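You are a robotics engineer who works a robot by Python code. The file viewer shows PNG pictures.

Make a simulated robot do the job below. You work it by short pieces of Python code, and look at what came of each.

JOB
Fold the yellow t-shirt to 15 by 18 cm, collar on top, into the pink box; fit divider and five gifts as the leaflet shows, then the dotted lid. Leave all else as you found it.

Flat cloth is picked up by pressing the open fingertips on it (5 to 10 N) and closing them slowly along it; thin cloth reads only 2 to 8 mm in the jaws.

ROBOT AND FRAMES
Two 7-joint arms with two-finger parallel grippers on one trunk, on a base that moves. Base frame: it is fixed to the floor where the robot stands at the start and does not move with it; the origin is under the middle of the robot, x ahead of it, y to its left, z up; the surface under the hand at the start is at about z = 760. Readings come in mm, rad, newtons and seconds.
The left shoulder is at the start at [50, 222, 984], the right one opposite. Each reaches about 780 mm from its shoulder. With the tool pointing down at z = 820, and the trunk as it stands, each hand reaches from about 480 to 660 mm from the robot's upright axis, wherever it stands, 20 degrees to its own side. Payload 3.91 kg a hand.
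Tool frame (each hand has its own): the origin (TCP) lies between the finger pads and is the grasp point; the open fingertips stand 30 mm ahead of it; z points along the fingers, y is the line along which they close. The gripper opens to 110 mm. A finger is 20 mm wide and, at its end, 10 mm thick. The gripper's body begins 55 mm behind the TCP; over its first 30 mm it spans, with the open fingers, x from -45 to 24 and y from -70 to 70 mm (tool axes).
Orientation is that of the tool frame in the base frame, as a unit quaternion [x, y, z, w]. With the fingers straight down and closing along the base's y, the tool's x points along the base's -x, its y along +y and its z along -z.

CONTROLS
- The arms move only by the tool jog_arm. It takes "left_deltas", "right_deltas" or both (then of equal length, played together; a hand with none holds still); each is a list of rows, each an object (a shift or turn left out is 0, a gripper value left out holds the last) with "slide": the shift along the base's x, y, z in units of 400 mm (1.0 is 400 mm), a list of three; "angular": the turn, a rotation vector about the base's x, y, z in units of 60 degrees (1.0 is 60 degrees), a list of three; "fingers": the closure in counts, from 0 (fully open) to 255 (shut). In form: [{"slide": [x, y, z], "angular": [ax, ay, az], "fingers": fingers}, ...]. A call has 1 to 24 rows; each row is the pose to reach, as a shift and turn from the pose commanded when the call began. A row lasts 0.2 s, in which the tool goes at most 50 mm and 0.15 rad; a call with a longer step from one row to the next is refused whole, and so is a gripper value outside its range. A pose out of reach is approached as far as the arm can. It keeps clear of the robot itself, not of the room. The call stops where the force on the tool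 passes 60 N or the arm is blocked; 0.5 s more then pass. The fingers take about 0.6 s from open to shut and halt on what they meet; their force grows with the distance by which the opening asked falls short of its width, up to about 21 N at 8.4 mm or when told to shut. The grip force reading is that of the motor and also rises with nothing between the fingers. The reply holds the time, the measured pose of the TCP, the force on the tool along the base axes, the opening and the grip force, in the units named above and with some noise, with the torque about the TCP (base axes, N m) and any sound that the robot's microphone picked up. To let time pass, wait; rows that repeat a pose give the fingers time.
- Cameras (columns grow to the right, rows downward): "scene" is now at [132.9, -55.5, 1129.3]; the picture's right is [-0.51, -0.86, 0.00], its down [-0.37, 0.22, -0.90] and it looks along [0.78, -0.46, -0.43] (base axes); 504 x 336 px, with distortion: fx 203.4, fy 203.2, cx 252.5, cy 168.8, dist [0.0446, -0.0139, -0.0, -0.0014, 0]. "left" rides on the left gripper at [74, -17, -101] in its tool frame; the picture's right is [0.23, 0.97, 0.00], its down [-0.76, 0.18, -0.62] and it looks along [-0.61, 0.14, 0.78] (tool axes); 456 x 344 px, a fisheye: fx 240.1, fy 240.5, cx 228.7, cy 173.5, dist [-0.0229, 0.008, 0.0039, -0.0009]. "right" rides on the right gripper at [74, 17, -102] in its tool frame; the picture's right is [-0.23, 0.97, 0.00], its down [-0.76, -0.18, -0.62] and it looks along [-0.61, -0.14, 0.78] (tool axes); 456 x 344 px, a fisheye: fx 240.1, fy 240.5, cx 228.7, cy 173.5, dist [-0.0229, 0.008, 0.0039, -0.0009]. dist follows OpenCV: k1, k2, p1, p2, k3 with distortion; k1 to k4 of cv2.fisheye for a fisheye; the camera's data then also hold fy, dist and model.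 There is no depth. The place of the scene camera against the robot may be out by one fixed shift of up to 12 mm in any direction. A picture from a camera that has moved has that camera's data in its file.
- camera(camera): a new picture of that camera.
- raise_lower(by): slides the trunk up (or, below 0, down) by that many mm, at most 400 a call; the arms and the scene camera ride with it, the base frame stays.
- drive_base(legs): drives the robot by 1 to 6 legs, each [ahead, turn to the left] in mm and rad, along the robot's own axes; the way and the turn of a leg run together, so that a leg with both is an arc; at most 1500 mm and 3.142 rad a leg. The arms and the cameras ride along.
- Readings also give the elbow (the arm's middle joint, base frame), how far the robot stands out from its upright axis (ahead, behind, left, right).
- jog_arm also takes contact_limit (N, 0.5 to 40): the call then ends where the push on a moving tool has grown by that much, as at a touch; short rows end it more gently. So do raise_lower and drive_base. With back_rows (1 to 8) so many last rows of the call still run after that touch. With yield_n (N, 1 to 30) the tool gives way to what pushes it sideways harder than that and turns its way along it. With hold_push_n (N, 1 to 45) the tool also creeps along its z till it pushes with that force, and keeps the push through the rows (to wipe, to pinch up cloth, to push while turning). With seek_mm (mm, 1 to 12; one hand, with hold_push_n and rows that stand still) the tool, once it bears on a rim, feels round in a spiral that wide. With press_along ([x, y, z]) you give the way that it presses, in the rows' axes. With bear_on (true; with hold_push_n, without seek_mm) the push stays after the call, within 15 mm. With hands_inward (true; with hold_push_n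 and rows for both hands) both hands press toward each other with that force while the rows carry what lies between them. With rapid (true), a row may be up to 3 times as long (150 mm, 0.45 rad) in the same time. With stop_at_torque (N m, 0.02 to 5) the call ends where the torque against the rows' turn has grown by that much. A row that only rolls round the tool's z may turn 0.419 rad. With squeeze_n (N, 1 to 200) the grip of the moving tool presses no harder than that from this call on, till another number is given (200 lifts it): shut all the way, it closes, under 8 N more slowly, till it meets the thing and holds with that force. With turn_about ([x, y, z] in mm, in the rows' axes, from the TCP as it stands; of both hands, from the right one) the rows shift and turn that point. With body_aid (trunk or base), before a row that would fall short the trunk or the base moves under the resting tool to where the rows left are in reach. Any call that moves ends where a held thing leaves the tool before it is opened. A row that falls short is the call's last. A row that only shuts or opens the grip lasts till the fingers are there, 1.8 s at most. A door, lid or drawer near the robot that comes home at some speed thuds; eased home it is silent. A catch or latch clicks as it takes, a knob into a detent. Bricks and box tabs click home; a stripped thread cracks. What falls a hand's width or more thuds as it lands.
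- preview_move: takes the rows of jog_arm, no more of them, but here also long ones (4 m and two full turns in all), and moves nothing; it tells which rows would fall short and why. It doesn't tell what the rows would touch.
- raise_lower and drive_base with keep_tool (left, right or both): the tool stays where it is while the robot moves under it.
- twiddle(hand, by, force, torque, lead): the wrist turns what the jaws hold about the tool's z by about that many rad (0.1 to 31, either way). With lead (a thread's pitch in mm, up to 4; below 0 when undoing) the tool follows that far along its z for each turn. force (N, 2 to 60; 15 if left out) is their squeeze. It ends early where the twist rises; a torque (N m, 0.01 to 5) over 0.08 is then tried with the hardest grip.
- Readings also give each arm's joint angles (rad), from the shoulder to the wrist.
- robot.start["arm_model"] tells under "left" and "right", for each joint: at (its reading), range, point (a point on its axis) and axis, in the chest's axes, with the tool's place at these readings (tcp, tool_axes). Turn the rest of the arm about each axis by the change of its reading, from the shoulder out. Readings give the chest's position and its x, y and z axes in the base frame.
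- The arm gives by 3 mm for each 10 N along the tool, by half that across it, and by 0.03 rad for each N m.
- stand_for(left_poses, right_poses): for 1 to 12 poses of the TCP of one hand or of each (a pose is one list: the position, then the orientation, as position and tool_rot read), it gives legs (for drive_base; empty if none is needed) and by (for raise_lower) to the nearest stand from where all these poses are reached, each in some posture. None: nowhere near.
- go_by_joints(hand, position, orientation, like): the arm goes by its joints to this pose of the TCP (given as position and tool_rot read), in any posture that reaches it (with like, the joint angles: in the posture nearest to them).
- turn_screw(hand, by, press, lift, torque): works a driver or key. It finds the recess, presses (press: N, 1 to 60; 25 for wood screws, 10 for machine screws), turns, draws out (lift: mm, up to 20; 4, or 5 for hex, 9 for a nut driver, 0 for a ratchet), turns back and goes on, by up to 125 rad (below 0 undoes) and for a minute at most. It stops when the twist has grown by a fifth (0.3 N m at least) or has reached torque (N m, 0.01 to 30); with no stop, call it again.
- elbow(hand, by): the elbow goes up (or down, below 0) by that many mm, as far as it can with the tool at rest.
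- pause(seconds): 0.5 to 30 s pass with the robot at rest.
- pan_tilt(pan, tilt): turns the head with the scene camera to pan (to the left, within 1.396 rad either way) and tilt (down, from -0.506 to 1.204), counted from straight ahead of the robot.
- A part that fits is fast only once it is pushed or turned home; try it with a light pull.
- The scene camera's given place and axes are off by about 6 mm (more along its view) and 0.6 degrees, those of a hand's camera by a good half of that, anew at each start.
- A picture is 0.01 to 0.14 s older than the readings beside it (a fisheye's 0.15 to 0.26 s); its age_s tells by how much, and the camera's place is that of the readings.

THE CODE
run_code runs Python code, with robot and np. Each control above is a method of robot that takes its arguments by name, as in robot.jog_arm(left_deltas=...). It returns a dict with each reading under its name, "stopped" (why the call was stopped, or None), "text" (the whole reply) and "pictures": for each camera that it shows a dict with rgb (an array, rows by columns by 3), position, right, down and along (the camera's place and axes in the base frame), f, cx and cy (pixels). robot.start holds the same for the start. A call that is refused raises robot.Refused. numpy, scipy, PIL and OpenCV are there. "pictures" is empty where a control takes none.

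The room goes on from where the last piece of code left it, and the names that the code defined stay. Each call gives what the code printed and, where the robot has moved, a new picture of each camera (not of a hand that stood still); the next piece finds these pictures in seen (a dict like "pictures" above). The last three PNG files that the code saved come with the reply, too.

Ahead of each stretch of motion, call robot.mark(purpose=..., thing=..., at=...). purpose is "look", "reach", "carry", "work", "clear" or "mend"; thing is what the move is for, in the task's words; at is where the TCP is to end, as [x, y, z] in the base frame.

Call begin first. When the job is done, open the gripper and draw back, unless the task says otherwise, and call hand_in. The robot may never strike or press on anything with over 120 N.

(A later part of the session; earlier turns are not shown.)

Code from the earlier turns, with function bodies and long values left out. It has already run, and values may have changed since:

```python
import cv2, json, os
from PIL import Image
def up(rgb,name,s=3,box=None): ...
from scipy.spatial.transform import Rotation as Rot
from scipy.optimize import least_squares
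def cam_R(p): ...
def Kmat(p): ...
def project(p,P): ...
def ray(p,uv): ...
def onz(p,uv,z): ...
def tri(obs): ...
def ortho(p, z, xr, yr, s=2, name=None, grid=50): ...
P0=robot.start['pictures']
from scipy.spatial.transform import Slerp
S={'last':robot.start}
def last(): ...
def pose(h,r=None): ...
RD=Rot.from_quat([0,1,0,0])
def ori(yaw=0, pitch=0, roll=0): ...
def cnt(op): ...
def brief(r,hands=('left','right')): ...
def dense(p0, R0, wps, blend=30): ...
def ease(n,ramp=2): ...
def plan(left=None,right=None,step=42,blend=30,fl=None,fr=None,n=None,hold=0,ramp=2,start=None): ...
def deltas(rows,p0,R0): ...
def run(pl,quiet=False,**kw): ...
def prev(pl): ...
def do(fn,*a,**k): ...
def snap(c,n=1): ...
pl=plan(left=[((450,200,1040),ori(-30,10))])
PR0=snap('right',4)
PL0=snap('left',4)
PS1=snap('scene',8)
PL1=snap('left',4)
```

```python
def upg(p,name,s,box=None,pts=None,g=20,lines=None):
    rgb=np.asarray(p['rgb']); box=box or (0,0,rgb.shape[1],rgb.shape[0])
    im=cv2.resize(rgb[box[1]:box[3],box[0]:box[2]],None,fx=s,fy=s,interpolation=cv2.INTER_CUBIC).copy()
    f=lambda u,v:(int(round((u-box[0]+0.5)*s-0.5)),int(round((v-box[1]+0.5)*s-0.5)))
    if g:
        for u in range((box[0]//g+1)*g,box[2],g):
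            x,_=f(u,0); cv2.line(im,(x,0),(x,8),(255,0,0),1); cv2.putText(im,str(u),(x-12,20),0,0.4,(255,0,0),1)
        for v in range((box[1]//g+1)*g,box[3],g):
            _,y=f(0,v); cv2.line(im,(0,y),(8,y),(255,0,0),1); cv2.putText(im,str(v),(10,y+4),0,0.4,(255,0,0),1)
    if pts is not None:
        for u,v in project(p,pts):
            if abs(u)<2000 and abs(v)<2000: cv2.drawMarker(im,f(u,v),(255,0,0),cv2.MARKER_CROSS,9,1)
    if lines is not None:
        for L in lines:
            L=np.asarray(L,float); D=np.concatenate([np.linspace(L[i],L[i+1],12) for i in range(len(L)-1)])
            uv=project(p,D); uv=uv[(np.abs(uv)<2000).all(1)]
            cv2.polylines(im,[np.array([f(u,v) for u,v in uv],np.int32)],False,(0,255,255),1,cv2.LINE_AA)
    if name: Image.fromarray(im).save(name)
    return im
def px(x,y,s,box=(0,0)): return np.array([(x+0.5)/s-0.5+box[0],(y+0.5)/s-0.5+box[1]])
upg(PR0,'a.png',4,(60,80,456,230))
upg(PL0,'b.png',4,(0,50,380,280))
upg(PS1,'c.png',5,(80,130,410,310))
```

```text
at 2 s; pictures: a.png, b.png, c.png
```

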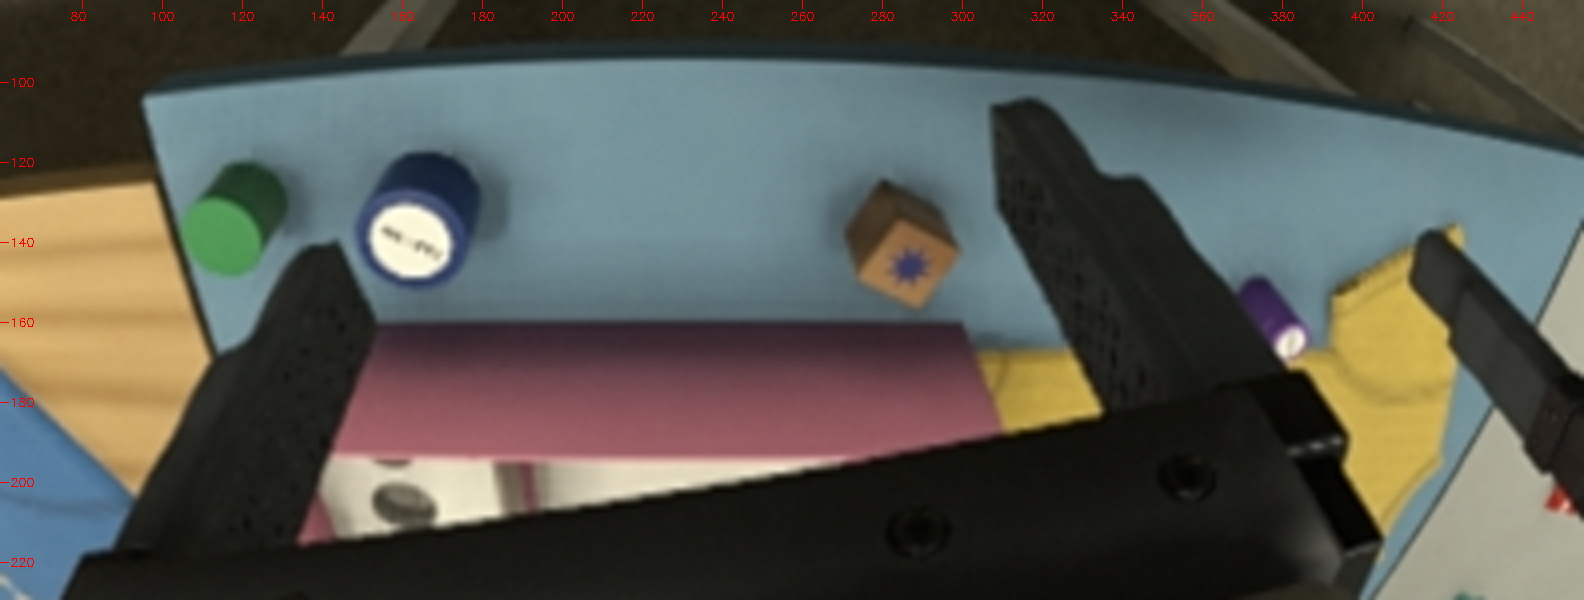

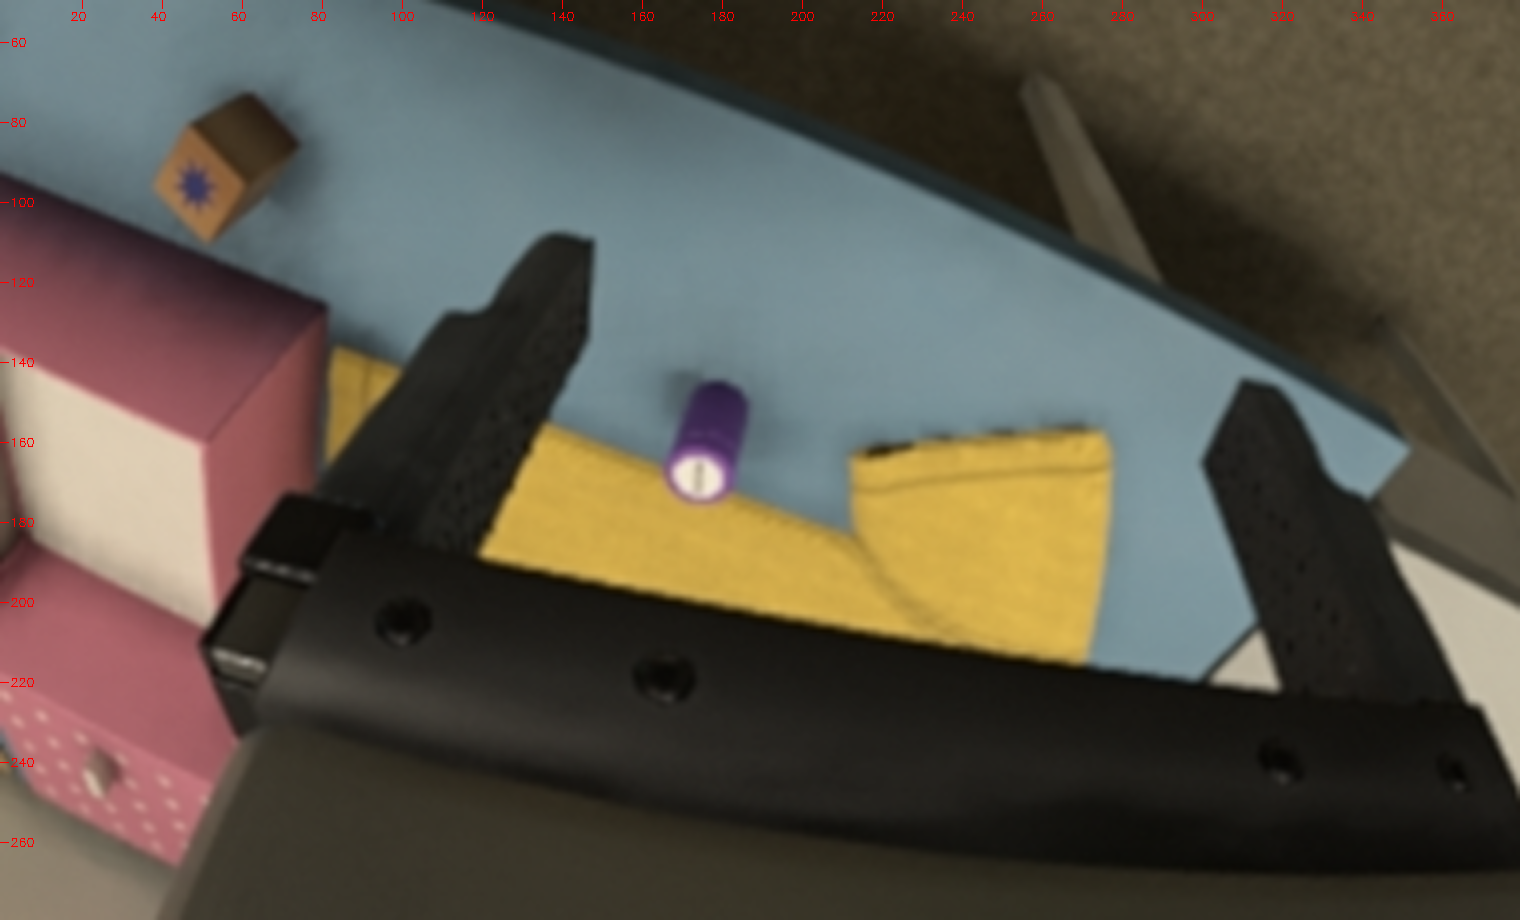

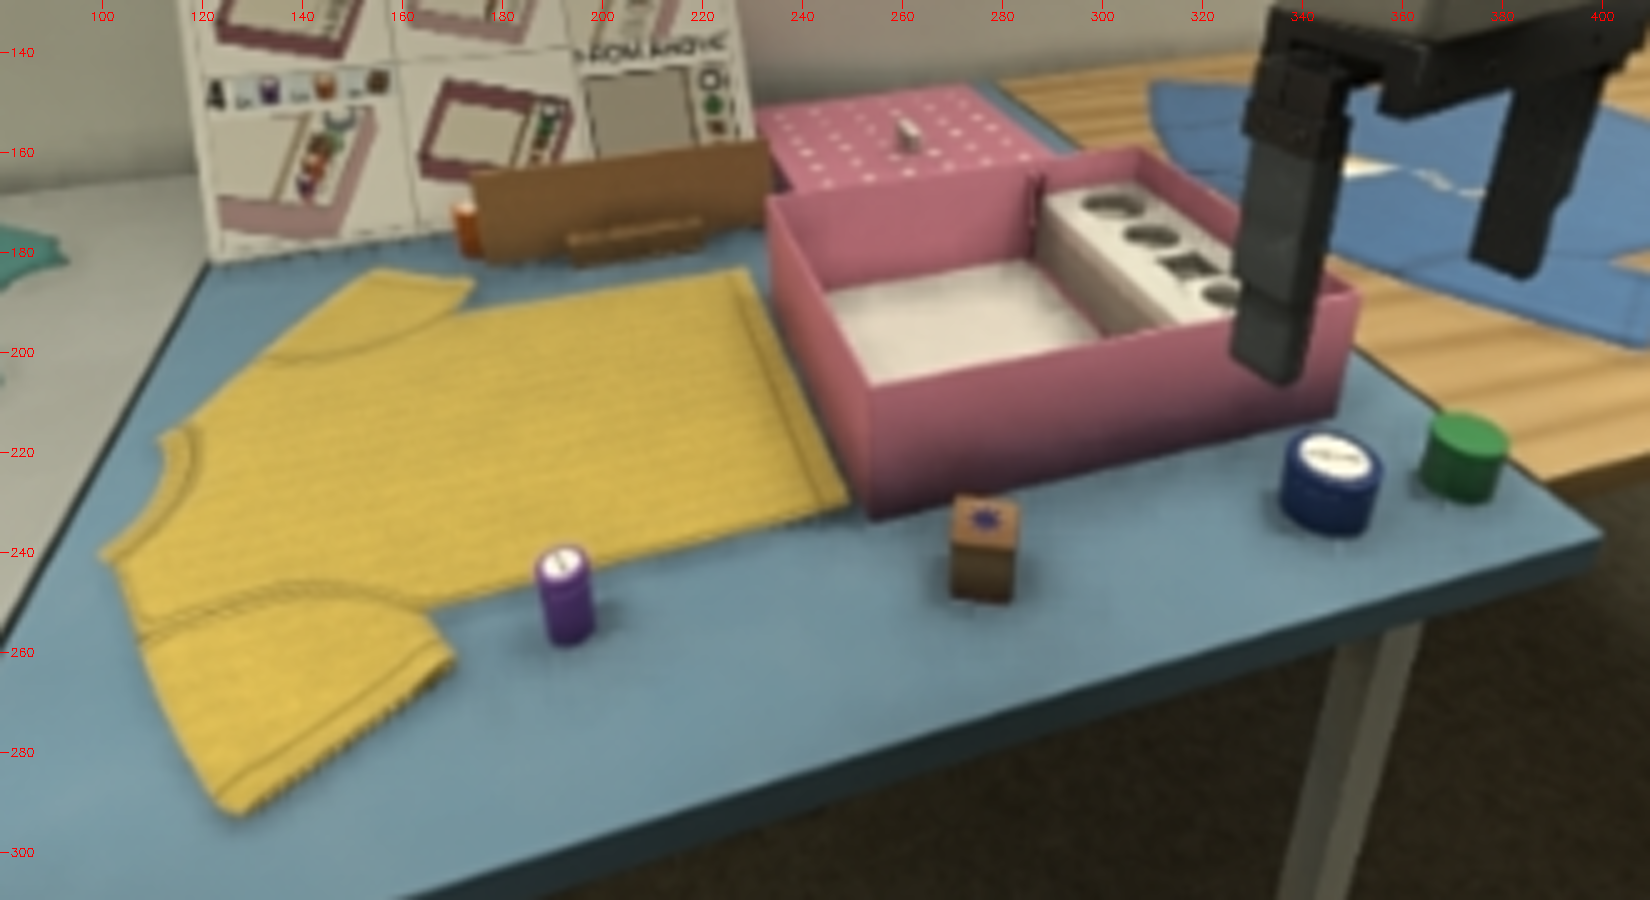

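```python
OBS=[]  # (cam, pic, name, uv)
def add(cam,p,s,box,d):
    for k,(x,y) in d.items(): OBS.append((cam,p,k,px(x,y,s,box)))
add('right',PR0,4,(60,80),dict(tR=(143,97),green=(222,236),blue=(411,240),star=(909,265),purple=(1291,341),bFLb=(962,324),slA=(1333,298),slB=(1462,226),colN=(1442,462)))
add('left',PL0,4,(0,50),dict(star=(196,187),purple=(699,476),bFLb=(328,305),bFLt=(203,444),hemN=(335,345),slA=(850,456),slB=(1107,430),tL=(1409,450),knob=(95,780),pitN=(853,537)))
add('scene',PS1,5,(80,130),dict(tR=(1602,534),green=(1468,433),blue=(1335,456),star=(986,519),purple=(562,563),bFLb=(873,521),bFLt=(873,387),hemN=(850,501),slA=(457,659),slB=(236,817),colN=(98,555),colF=(157,437),fsB=(376,268),fsA=(476,281),pitF=(453,315),pitN=(428,610),knob=(907,126)))
add('left',PL1,3,(0,0),dict(tL=(608,90),slB=(457,234),colN=(699,394),colF=(738,484),fsB=(694,608),fsA=(607,596),pitF=(607,570),hemN=(260,426),purple=(335,379),star=(166,413),blue=(74,452),tR=(22,416),bFLb=(249,418)))
def toolpts(h,r,T):
    p,R=pose(h,r); return p+R.apply(T)
T=np.array([[10,-55,30],[-10,-55,30],[10,55,30],[-10,55,30.]])
print((project(PL0,toolpts('left',robot.start,T))-[0,50]+.5)*4)
print((project(PR0,toolpts('right',robot.start,T))-[60,80]+.5)*4)
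CAL={c:np.zeros(6) for c in ('scene','left','right')}
def fix(p,cam,cal=None):
    c=(cal or CAL)[cam]; q=dict(p); R=cam_R(p); U,_,V=np.linalg.svd(R); R=U@V
    q['position']=np.asarray(p['position'],float)+R@c[:3]
    R2=R@Rot.from_rotvec(np.radians(c[3:])).as_matrix()
    q['right'],q['down'],q['along']=R2.T
    return q
KNOWN={}
for i,(x,y) in enumerate([(594,240),(588,340),(1243,380),(1203,462)]):
    KNOWN['lf%d'%i]=toolpts('left',robot.start,T[i]); OBS.append(('left',PL0,'lf%d'%i,px(x,y,4,(0,50))))
for i,(x,y) in enumerate([(336,242),(375,322),(991,106),(997,203)]):
    KNOWN['rf%d'%i]=toolpts('right',robot.start,T[i]); OBS.append(('right',PR0,'rf%d'%i,px(x,y,4,(60,80))))
ONT={'tR':0,'tL':0,'bFLb':0,'slA':2,'slB':2,'hemN':2,'colN':2,'colF':2,'fsA':2,'fsB':2,'pitN':2,'pitF':2}
ZT=[760.,5.]
def bundle(verbose=True,wk=0.5):
    names=sorted({o[2] for o in OBS if o[2] not in KNOWN})
    names=[n for n in names if sum(o[2]==n for o in OBS)>1]
    X0=np.array([tri([(fix(o[1],o[0]),o[3]) for o in OBS if o[2]==n])[0] for n in names])
    cams=('scene','left','right')
    def res(x,full=False):
        cal={c:x[6*i:6*i+6] for i,c in enumerate(cams)}; zt=x[18]; X=dict(zip(names,x[19:].reshape(-1,3))); X.update(KNOWN)
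        out=[];cache={};det=[]
        for cam,p,n,uv in OBS:
            if n not in X: continue
            if id(p) not in cache: cache[id(p)]=fix(p,cam,cal)
            e=project(cache[id(p)],X[n])[0]-uv; det.append((cam,n,e.round(1).tolist()))
            out+=list(e/0.5*(wk if n in KNOWN else 1))
        out+=list(cal['scene']/[7,7,9,.6,.6,.6])+list(cal['left']/[2.5,2.5,3,.35,.35,.35])+list(cal['right']/[2.5,2.5,3,.35,.35,.35])
        out+=[(X[n][2]-zt-d)/1.0 for n,d in ONT.items() if n in X]+[(zt-ZT[0])/ZT[1]]
        return (cal,zt,X,det) if full else np.array(out)
    s=least_squares(res,np.r_[np.concatenate([CAL[c] for c in cams]),ZT[0],X0.ravel()],loss='soft_l1',f_scale=1.5)
    cal,zt,X,det=res(s.x,True); CAL.update(cal)
    if verbose:
        print({c:np.round(v,2).tolist() for c,v in cal.items()},'table',zt,'cost',s.cost,len(s.fun))
        for n in names: print(n,X[n],end='; ')
        print('\nlarge:',[d for d in det if np.hypot(*d[2])>1.0])
    return X,zt
X,zt=bundle()
ortho(fix(PS1,'scene'),zt+2,(300,1050),(-700,200),1.4,'o.png')
ortho(fix(PL1,'left'),zt+2,(300,1050),(-700,200),1.4,'o2.png')
```

```text
[[ 584.7  225.4]
 [ 578.3  336.8]
 [1258.2  367.6]
 [1212.5  461.7]]
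[[ 333.1  249. ]
 [ 378.6  343.2]
 [1009.1  109.8]
 [1015.   221.5]]
{'scene': [-10.09, -5.8, 12.14, 0.32, -0.29, 0.32], 'left': [0.2, -1.11, -5.71, -0.21, 0.06, -0.27], 'right': [1.09, 2.05, -4.29, -0.17, 0.14, -0.12]} table 757.2731053026978 cost 34.40560777959639 145
bFLb [ 495.2 -261.1  757.3]; bFLt [ 497.9 -263.5  838. ]; blue [ 383.2 -463.9  791.9]; colF [764.1  49.3 759.4]; colN [670.8  70.7 759.1]; fsA [ 853.1 -142.5  759.8]; fsB [912.9 -81.6 759.1]; green [ 361.3 -539.5  790.8]; hemN [ 510.  -257.9  760. ]; knob [ 867.7 -523.5  797. ]; pitF [ 817.  -117.3  759. ]; pitN [552.5 -56.4 759.3]; purple [ 507.8 -111.   795.5]; slA [516.7 -63.8 759.5]; slB [485.8  18.5 760. ]; star [ 435.8 -287.   792.7]; tL [465.8 140.9 755.8]; tR [ 304.  -568.5  756.6]; 
large: [('left', 'tR', [-0.6, 1.7]), ('left', 'bFLb', [-0.2, -1.6]), ('left', 'lf2', [0.5, -1.0]), ('left', 'lf3', [-0.5, 1.1]), ('right', 'rf0', [-0.6, -1.4]), ('right', 'rf1', [0.6, 1.7]), ('right', 'rf2', [-0.1, -1.1]), ('right', 'rf3', [0.1, 1.9])]
at 2 s; pictures: o.png, o2.png
```

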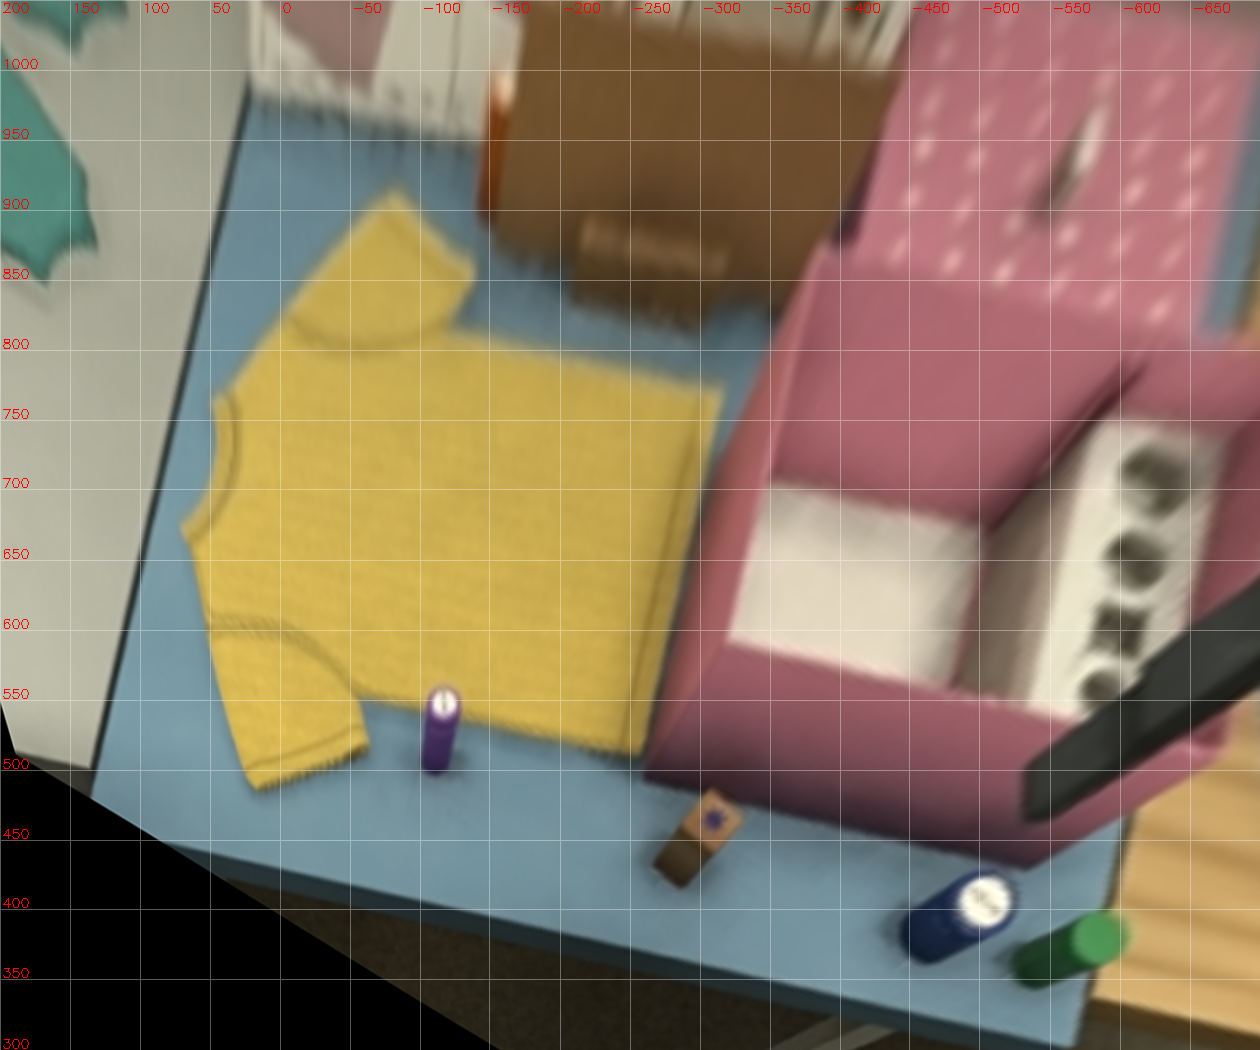

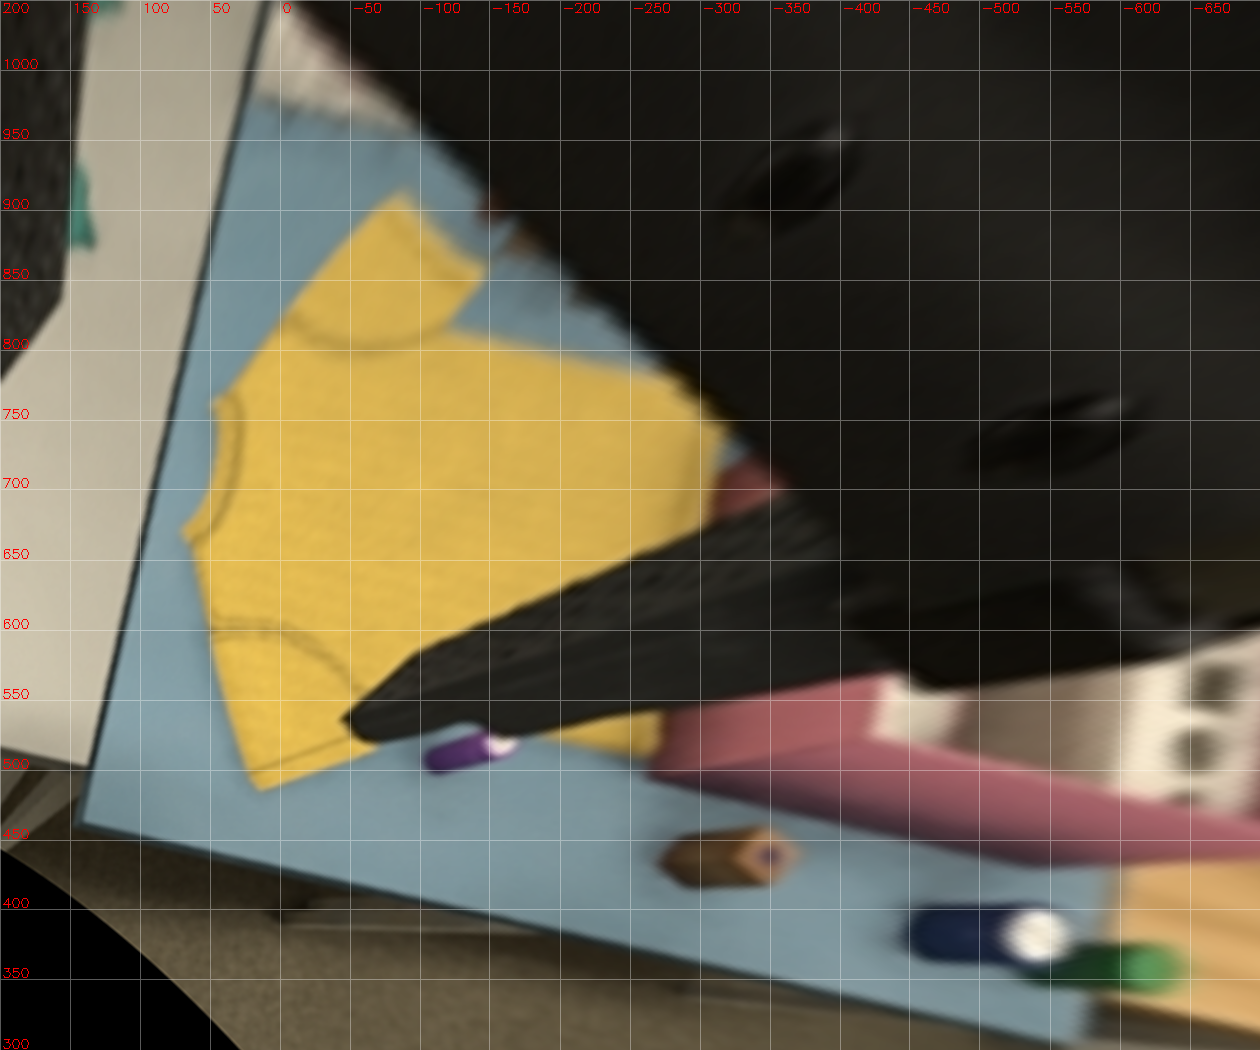

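```python
print(last()['stands out'])
robot.mark(purpose='look',thing='room for the base under the table')
r=do(robot.pan_tilt,pan=-0.22,tilt=1.15); brief(r)
PS2=snap('scene',4); print({k:v for k,v in PS2.items() if k!='rgb'})
g=dict(PS2); g['rgb']=(255*(PS2['rgb']/255.)**0.6).astype(np.uint8)
upg(g,'s.png',3)
```

```text
[540.0, 290.0, 480.0, 560.0]
t 4.0 stopped: None
left [479.6, 199.7, 1030.2] z [0.183, -0.18, -0.966] y [0.703, 0.711, 0.001] F [0.6, -1.4, -1.0] op 110.0 g 0.0 q [1.869, 0.73, -1.225, 1.494, 1.761, -1.862, 0.073] el [272.0, 407.0, 1059.0]
right [308.9, -348.5, 984.0] z [-0.002, 0.0, -1.0] y [0.004, 1.0, -0.0] F [-0.3, 0.8, 1.2] op 110.0 g 0.2 q [0.03, 2.0, 0.403, 2.021, -0.99, 1.74, -2.557] el [64.0, -490.0, 1115.0]
base [0.8, 0.2, 0.002] chest [-0.0, 0.0, 983.9]
{'position': array([ 105.3,  -14.7, 1064.1]), 'right': array([-0.2, -1. ,  0. ]), 'down': array([-0.9,  0.2, -0.4]), 'along': array([ 0.4, -0.1, -0.9]), 'f': 203.4, 'cx': 252.5, 'cy': 168.8, 'fy': 203.2, 'dist': array([ 0., -0., -0., -0.,  0.]), 'model': 'radial', 'age_s': 0.131}
at 4 s; pictures: scene, s.png
```

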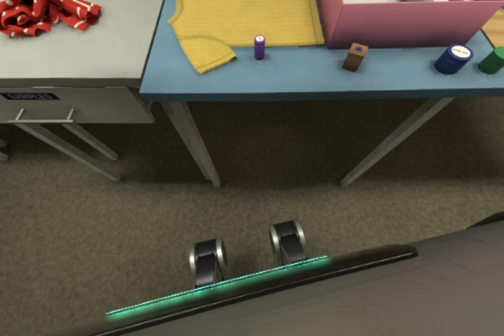

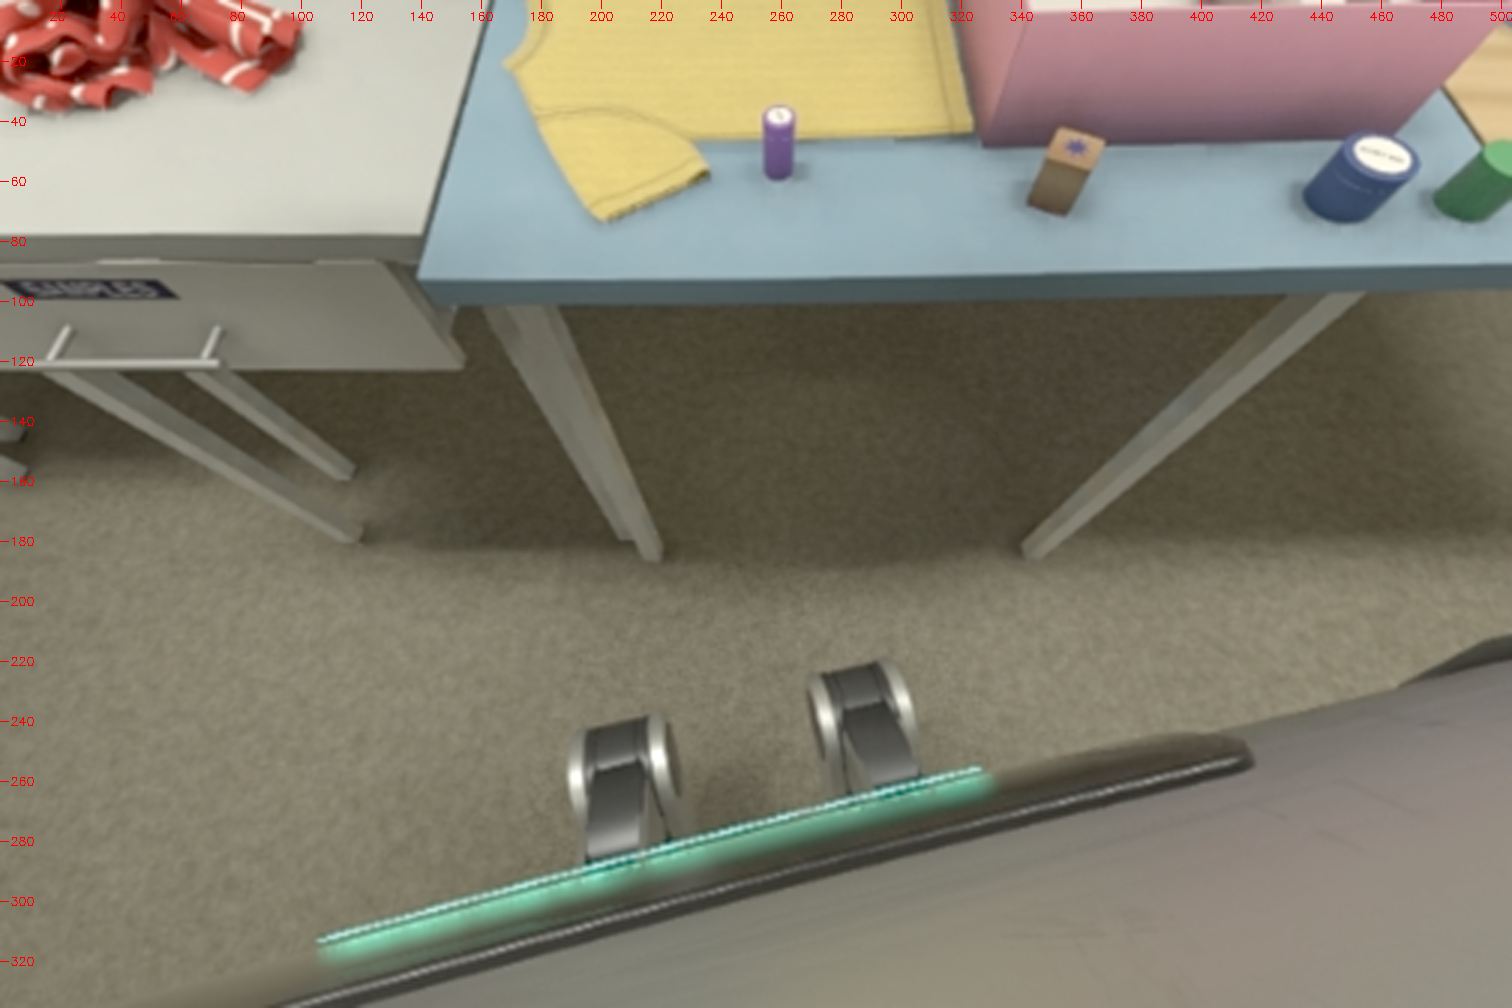

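```python
np.set_printoptions(precision=1,suppress=True,linewidth=160)
p=fix(PS2,'scene')
for z in (0,200,400,600): print(z,onz(p,[(205,240),(287,221),(190,260),(305,235)],z).tolist().__repr__()[:0],onz(p,[(205,240),(287,221),(190,260),(305,235)],z).ravel())
for z in (900,950,1000): print('chest',z,onz(p,[(107,313),(326,256)],z).ravel())
TH=np.radians(-12.85); RT=Rot.from_euler('z',TH); YAW=-12.85
def B(u,v,z): return RT.apply([u,v,z])
def UV(P): return RT.inv().apply(P)
print('legs',UV(onz(p,[(216,186),(343,185),(208,180),(117,180)],0)))
print('knob',UV(X['knob']))
AM=robot.start['arm_model']
def rod(a,t):
    K=np.array([[0,-a[2],a[1]],[a[2],0,-a[0]],[-a[1],a[0],0]]); return np.eye(3)+np.sin(t)*K+(1-np.cos(t))*K@K
AMn={h:dict(at=np.array(m['at']),pt=np.array(m['point']),ax=np.array(m['axis'])/np.linalg.norm(m['axis'],axis=1)[:,None],rg=np.array(m['range']),tcp=np.array(m['tcp']),R=np.array(m['tool_axes']).T) for h,m in AM.items()}
def fk(h,q,full=False):
    m=AMn[h]; R=np.eye(3); t=np.zeros(3); pts=[];axs=[]
    for i in range(7):
        pts.append(R@m['pt'][i]+t); axs.append(R@m['ax'][i])
        Ri=rod(m['ax'][i],q[i]-m['at'][i]); t=t+R@(m['pt'][i]-Ri@m['pt'][i]); R=R@Ri
    p=R@m['tcp']+t; Rt=R@m['R']
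    return (p,Rt,np.array(pts),np.array(axs)) if full else (p,Rt)
def ik(h,p,R,q0,it=80,marg=0.06):
    m=AMn[h]; q=np.array(q0,float); lo=m['rg'][:,0]+marg; hi=m['rg'][:,1]-marg
    for i in range(it):
        pp,Rt,pts,axs=fk(h,q,True)
        e=np.r_[(p-pp)/300,Rot.from_matrix(R@Rt.T).as_rotvec()]
        if np.linalg.norm(e)<1e-3: break
        J=np.r_[np.cross(axs,pp-pts).T/300,axs.T]
        w=np.ones(7)
        for k in range(3):
            Jw=J*w; dq=w*(Jw.T@np.linalg.solve(Jw@Jw.T+2e-3*np.eye(6),e))
            bad=((q<=lo+1e-6)&(dq<0))|((q>=hi-1e-6)&(dq>0))
            if not bad.any(): break
            w[bad]=0
        dq*=min(1,0.3/max(np.abs(dq).max(),1e-9)); q=np.clip(q+dq,lo,hi)
    return q,np.linalg.norm(e[:3])*300+np.linalg.norm(e[3:])*300
print(fk('left',last()['left_joint angles'])[0]+last()['chest position'], last()['left_position'])
for h in ('left','right'):
    P=AMn[h]['pt']; print(h,np.linalg.norm(P[3]-P[1]),np.linalg.norm(P[5]-P[3]),np.linalg.norm(AMn[h]['tcp']-P[5]))
    q=np.array(AMn[h]['at']); 
    for e in (0.035,0.2,0.4,0.6,2.5):
        q[3]=e; pts=fk(h,q,True)[2]; print('  elbow',e,np.linalg.norm(pts[5]-pts[1]))
r=robot.stand_for(right_poses=[list(X['knob'])+list(ori(YAW).as_quat())]); print(r['text'])
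```

```text
0  [ 265.8  204.6    0.   263.1 -212.7    0.   193.8  283.5    0.   178.9 -279.2    0. ]
200  [ 237.7  164.5  200.   235.5 -173.7  200.   179.3  228.4  200.   167.3 -227.6  200. ]
400  [ 209.6  124.4  400.   207.9 -134.8  400.   164.9  173.4  400.   155.6 -176.1  400. ]
600  [ 181.5   84.3  600.   180.3  -95.8  600.   150.4  118.3  600.   144.  -124.5  600. ]
chest 900 [110.8  88.2 900.  110.3 -56.7 900. ]
chest 950 [112.9  57.5 950.  112.6 -40.8 950. ]
chest 1000 [ 115.1   26.9 1000.   114.9  -24.8 1000. ]
legs [[ 492.7  226.9    0. ]
 [ 497.7 -466.3    0. ]
 [ 528.1  273.8    0. ]
 [ 530.1  769.8    0. ]]
knob [ 962.4 -317.5  797. ]
[ 479.5  199.9 1030.1] [479.6, 199.7, 1030.2]
left 298.232727915633 288.62588241528164 190.00005263157166
  elbow 0.035 586.1022405884169
  elbow 0.2 586.5635230505985
  elbow 0.4 581.7765060025549
  elbow 0.6 571.1781876317534
  elbow 2.5 222.7943593350349
right 298.33593481174876 288.6923102543606 190.00026315771248
  elbow 0.035 586.2782048598772
  elbow 0.2 586.728970590433
  elbow 0.4 581.9277151635578
  elbow 0.6 571.3136596550332
  elbow 2.5 222.74063629693512
legs: [[0.0, -0.464], [335.4, 0.0], [0.0, 0.988]]
by: -100.0
at 4 s; pictures: scene
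```

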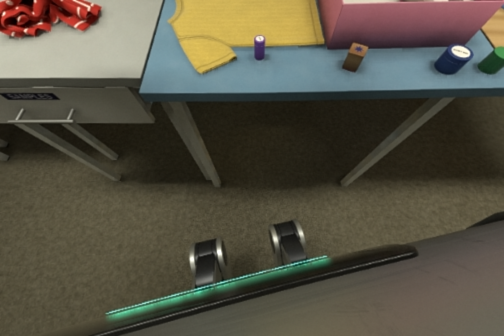

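```python
def To(yaw=0,pitch=0,roll=0): return ori(YAW+yaw,pitch,roll)
def rel(stand,P,R):
    u0,v0,dz=stand
    return UV(P)-[u0,v0,984+dz],(RT.inv()*R)
tests={'left':[(B(500,100,787),To(-90)),(B(612,100,880),To(-90)),(B(720,100,795),To(-90)),(B(875,100,787),To(-90)),(B(655,100,795),To(-90))],
       'right':[(B(570,-115,787),To(90)),(B(660,-115,795),To(90)),(B(805,-115,787),To(90)),(B(715,-115,795),To(90))]}
np.set_printoptions(precision=2,suppress=True,linewidth=160)
for st in [(290,-112,180),(280,-112,150)]:
    print(st)
    for h,L in tests.items():
        q=np.array(last()[h+'_joint angles'])
        for P,R in L:
            p,Rr=rel(st,P,R); q,e=ik(h,p,Rr.as_matrix(),q,200); print(h,UV(P),q,round(e,1),fk(h,q,True)[2][3].round())
st=(290,-112,180)
for h,L in tests.items():
    w=[(rel(st,P,R)[0]+[0,0,984],rel(st,P,R)[1]) for P,R in L]
    prev(plan(**{h:w},blend=0))
def simlegs(legs,x=0.8,y=0.2,th=0.002):
    for d,a in legs:
        c=d*np.sinc(a/2/np.pi); x+=c*np.cos(th+a/2); y+=c*np.sin(th+a/2); th+=a
    return np.array([x,y,th])
goal=B(290,-112,0)
s=least_squares(lambda z:(simlegs([[70,z[0]],[z[1],0],[90,z[2]]])-[goal[0],goal[1],TH])*[1,1,300],[-0.7,150,0.45]); print(s.x,s.cost)
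LEGS=[[70,float(s.x[0])],[float(s.x[1]),0],[90,float(s.x[2])]]
```

```text
(290, -112, 180)
left [500. 100. 787.] [ 0.92  1.12 -1.8   2.41  0.74 -1.29 -0.12] 0.2 [164. 481. -93.]
left [612. 100. 880.] [ 1.24  1.06 -1.58  2.25  1.26 -1.45 -0.36] 0.0 [204. 472. -52.]
left [720. 100. 795.] [ 1.16  0.8  -1.61  1.68  1.24 -1.28 -0.63] 0.1 [253. 422. -89.]
left [875. 100. 787.] [ 1.22  0.31 -1.54  0.66  1.42 -1.27 -1.2 ] 0.1 [323. 293. -98.]
left [655. 100. 795.] [ 1.14  0.92 -1.67  1.95  1.15 -1.26 -0.46] 0.0 [227. 447. -84.]
right [ 570. -115.  787.] [-1.09  2.51  0.65  2.43 -1.88  0.67 -2.94] 228.8 [ 276. -389.  100.]
right [ 660. -115.  795.] [-1.09  2.51  0.67  2.32 -1.9   0.66 -2.94] 246.1 [ 276. -389.  100.]
right [ 805. -115.  787.] [-1.09  2.51  0.63  2.15 -1.99  0.57 -2.94] 329.2 [ 276. -389.   99.]
right [ 715. -115.  795.] [-1.09  2.51  0.66  2.26 -1.93  0.63 -2.94] 271.5 [ 276. -389.  100.]
(280, -112, 150)
left [500. 100. 787.] [ 1.01  1.14 -1.77  2.45  0.86 -1.34 -0.14] 4.6 [169. 484. -79.]
left [612. 100. 880.] [ 1.33  1.06 -1.55  2.25  1.36 -1.5  -0.38] 0.0 [208. 472. -39.]
left [720. 100. 795.] [ 1.23  0.81 -1.6   1.7   1.29 -1.33 -0.64] 0.1 [257. 423. -75.]
left [875. 100. 787.] [ 1.28  0.31 -1.54  0.66  1.44 -1.32 -1.21] 0.1 [328. 293. -83.]
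left [655. 100. 795.] [ 1.2   0.93 -1.65  1.97  1.22 -1.32 -0.48] 0.0 [230. 449. -71.]
right [ 570. -115.  787.] [-1.09  2.51  0.72  2.43 -1.82  0.73 -2.94] 210.1 [ 276. -388.  101.]
right [ 660. -115.  795.] [-1.09  2.51  0.73  2.32 -1.86  0.71 -2.94] 232.8 [ 276. -388.  101.]
right [ 805. -115.  787.] [-1.09  2.51  0.68  2.14 -1.97  0.61 -2.94] 321.7 [ 276. -389.  100.]
right [ 715. -115.  795.] [-1.09  2.51  0.72  2.25 -1.9   0.68 -2.94] 260.9 [ 276. -388.  101.]
30 rows; every row is in reach
23 rows; right hand would fall short: row 10, 11, 12, 13, 14, 15, 16, 17, 18, 19, 20, 21, 22, 23 (row 10: joint 1, 2 at its end (1 is at the shoulder); short by 22.0 mm and 0.052 rad; another posture of the arm reaches the last pose; with body_aid the robot looks for a place from which the rows are in reach)
[ -0.75 157.08   0.53] 3.4666738998970245e-29
at 4 s; pictures: scene
```

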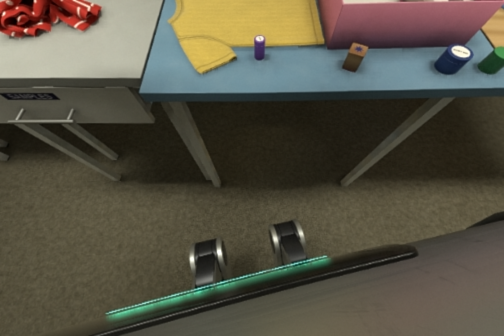

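```python
rng=np.random.default_rng(0)
def sols(h,p,R,n=60):
    m=AMn[h]; out=[]
    for i in range(n):
        q,e=ik(h,p,R,rng.uniform(m['rg'][:,0],m['rg'][:,1]),100)
        if e<1: out.append(q)
    return out
q0=np.array(last()['right_joint angles'])
for yaw in (90,-90,0):
    p,Rr=rel((290,-112,180),B(570,-115,850),To(yaw))
    ss=sols('right',p,Rr.as_matrix(),80); ss.sort(key=lambda q:np.abs(q-q0).sum())
    print(yaw)
    for q in ss[::max(1,len(ss)//8)]: print('  ',q,fk('right',q,True)[2][3].round())
robot.mark(purpose='reach',thing='yellow t-shirt (stand square at the table)')
r=do(robot.raise_lower,by=180); print(r['stopped'],r['chest position'])
r=do(robot.drive_base,legs=LEGS); brief(r); print(r['stands out'],UV(r['robot x, y, heading'][:2]+[0]))
r=do(robot.pan_tilt,pan=0.12,tilt=0.95)
PS3=snap('scene',6); upg(PS3,'s.png',3)
```

```text
90
   [ 1.19  0.29 -1.67  2.04 -1.99  1.55 -2.94] [ 319. -289. -110.]
   [ 1.19  0.29 -1.67  2.04 -1.99  1.55 -2.94] [ 319. -289. -110.]
   [ 1.51  0.21 -1.96  2.04 -1.82  1.24 -2.83] [ 344. -267.  -26.]
   [ 2.14 -0.3  -2.5   2.04 -1.27  0.4  -2.86] [ 294. -122.  139.]
   [ 0.72  0.24 -1.25  2.04  0.82 -1.94 -0.06] [ 249. -274. -216.]
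   [ 0.79  0.26 -1.31  2.04  0.88 -1.89 -0.01] [ 262. -280. -202.]
   [ 0.96  0.29 -1.47  2.04  1.01 -1.75  0.1 ] [ 290. -289. -164.]
   [ 1.74  0.09 -2.17  2.04  1.45 -0.98  0.36] [ 346. -232.   38.]
   [ 1.94 -0.07 -2.34  2.04  1.6  -0.71  0.38] [ 331. -186.   93.]
-90
   [ 0.73  0.25 -1.26  2.04 -2.31  1.93 -0.05] [ 251. -276. -214.]
   [ 0.8   0.26 -1.32  2.04 -2.25  1.88 -0.01] [ 263. -281. -201.]
   [ 0.97  0.29 -1.47  2.04 -2.13  1.75  0.1 ] [ 290. -289. -164.]
   [ 1.17  0.29 -1.66  2.04 -2.    1.57  0.19] [ 317. -289. -114.]
   [ 1.35  0.27 -1.82  2.04 -1.91  1.4   0.26] [ 334. -281.  -69.]
   [ 1.55  0.2  -2.    2.04 -1.8   1.2   0.32] [ 345. -263.  -15.]
   [ 1.19  0.29 -1.67  2.04  1.15 -1.55 -2.94] [ 319. -289. -111.]
   [ 1.19  0.29 -1.67  2.04  1.15 -1.55 -2.94] [ 319. -289. -110.]
   [ 1.22  0.29 -1.7   2.04  1.17 -1.52 -2.93] [ 323. -288. -102.]
   [ 1.98 -0.12 -2.37  2.04 -1.5   0.65  0.37] [ 325. -173.  105.]
   [ 2.15 -0.32 -2.51  2.04 -1.25  0.39  0.27] [ 292. -119.  140.]
0
   [ 0.74  0.25 -1.26  2.04 -2.3   1.93 -1.62] [ 252. -276. -212.]
   [ 0.79  0.26 -1.31  2.04 -2.26  1.89 -1.58] [ 261. -280. -202.]
   [ 0.96  0.29 -1.47  2.04 -2.13  1.75 -1.48] [ 290. -289. -164.]
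   [ 1.15  0.3  -1.64  2.04 -2.01  1.58 -1.39] [ 315. -290. -119.]
   [ 2.15 -0.31 -2.51  2.04 -1.25  0.39 -1.3 ] [ 292. -119.  140.]
   [ 0.72  0.24 -1.25  2.04  0.83 -1.94  1.51] [ 249. -275. -216.]
   [ 0.82  0.27 -1.34  2.04  0.91 -1.86  1.58] [ 267. -282. -195.]
   [ 1.07  0.3  -1.56  2.04  1.08 -1.66  1.72] [ 304. -290. -140.]
   [ 1.56  0.19 -2.01  2.04  1.35 -1.19  1.89] [ 346. -261.  -13.]
   [ 1.97 -0.1  -2.36  2.04  1.63 -0.67  1.94] [ 327. -178.  101.]
   [ 2.13 -0.29 -2.49  2.04  1.84 -0.42  1.87] [ 298. -127.  136.]
None [0.1, -0.0, 1165.2]
t 11.9 stopped: None
left [766.0, -90.9, 1209.6] z [0.135, -0.218, -0.967] y [0.848, 0.529, -0.001] F [0.0, 0.9, -0.3] op 110.0 g 0.0 q [1.876, 0.733, -1.243, 1.497, 1.768, -1.85, 0.073] el [610.0, 159.0, 1242.0]
right [474.0, -585.0, 1163.7] z [-0.002, -0.002, -1.0] y [0.232, 0.973, -0.002] F [1.4, 0.2, 1.0] op 110.0 g 0.0 q [0.03, 1.995, 0.403, 2.026, -0.993, 1.738, -2.553] el [204.0, -667.0, 1295.0]
base [251.7, -178.4, -0.229] chest [253.2, -175.6, 1165.2]
[540.0, 290.0, 480.0, 560.0] [ 285.07 -117.95    0.  ]
at 13 s; pictures: scene, right, left, s.png
```

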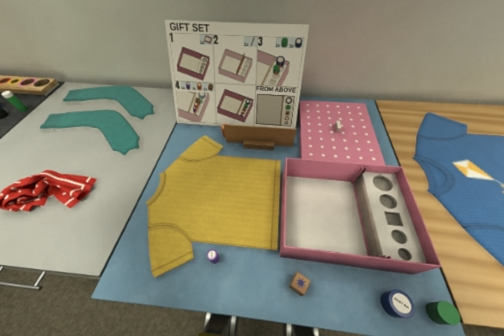

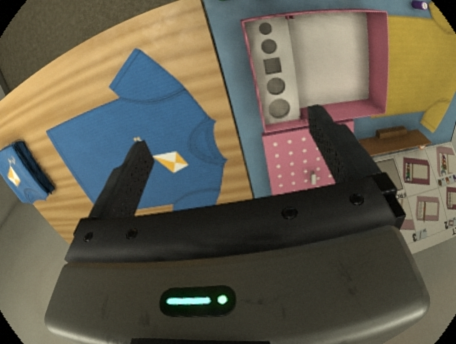

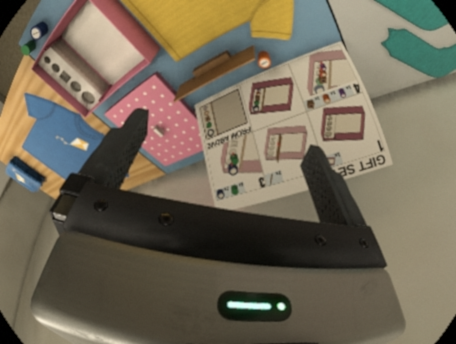

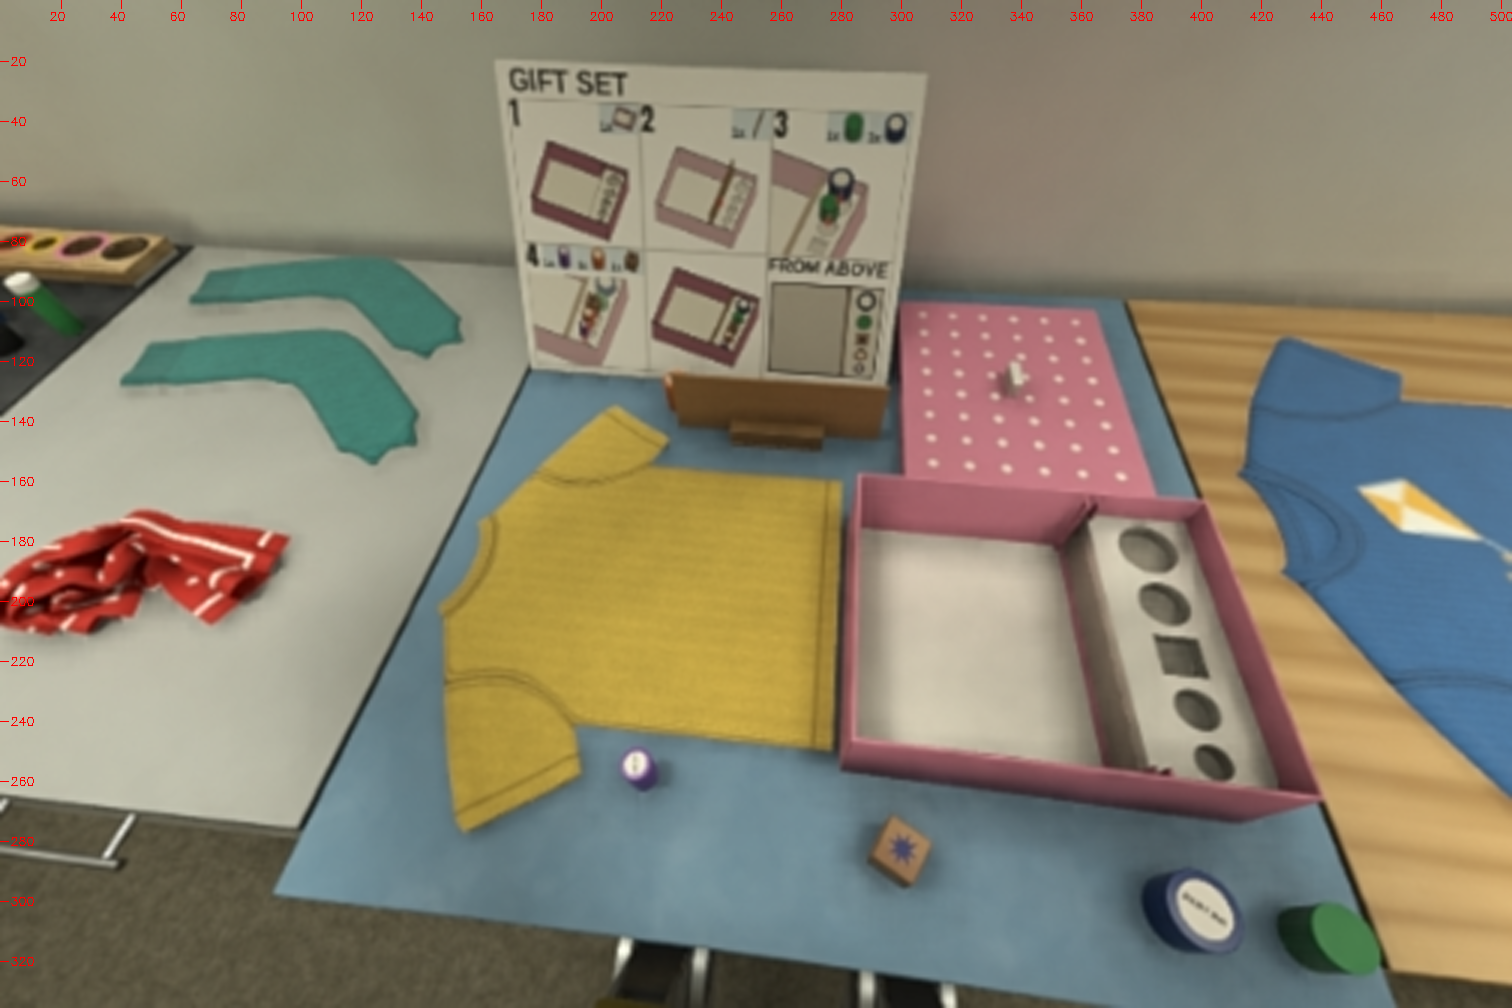

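```python
PL3=snap('left',6); PR3=snap('right',6)
im=upg(PL3,None,6,(165,25,405,220),g=0); Image.fromarray(im[::-1,::-1]).save('a.png')
upg(PR3,'b.png',7,(225,0,456,200))
upg(PS3,'c.png',7,(265,90,470,335))
```

```text
at 13 s; pictures: a.png, b.png, c.png
```

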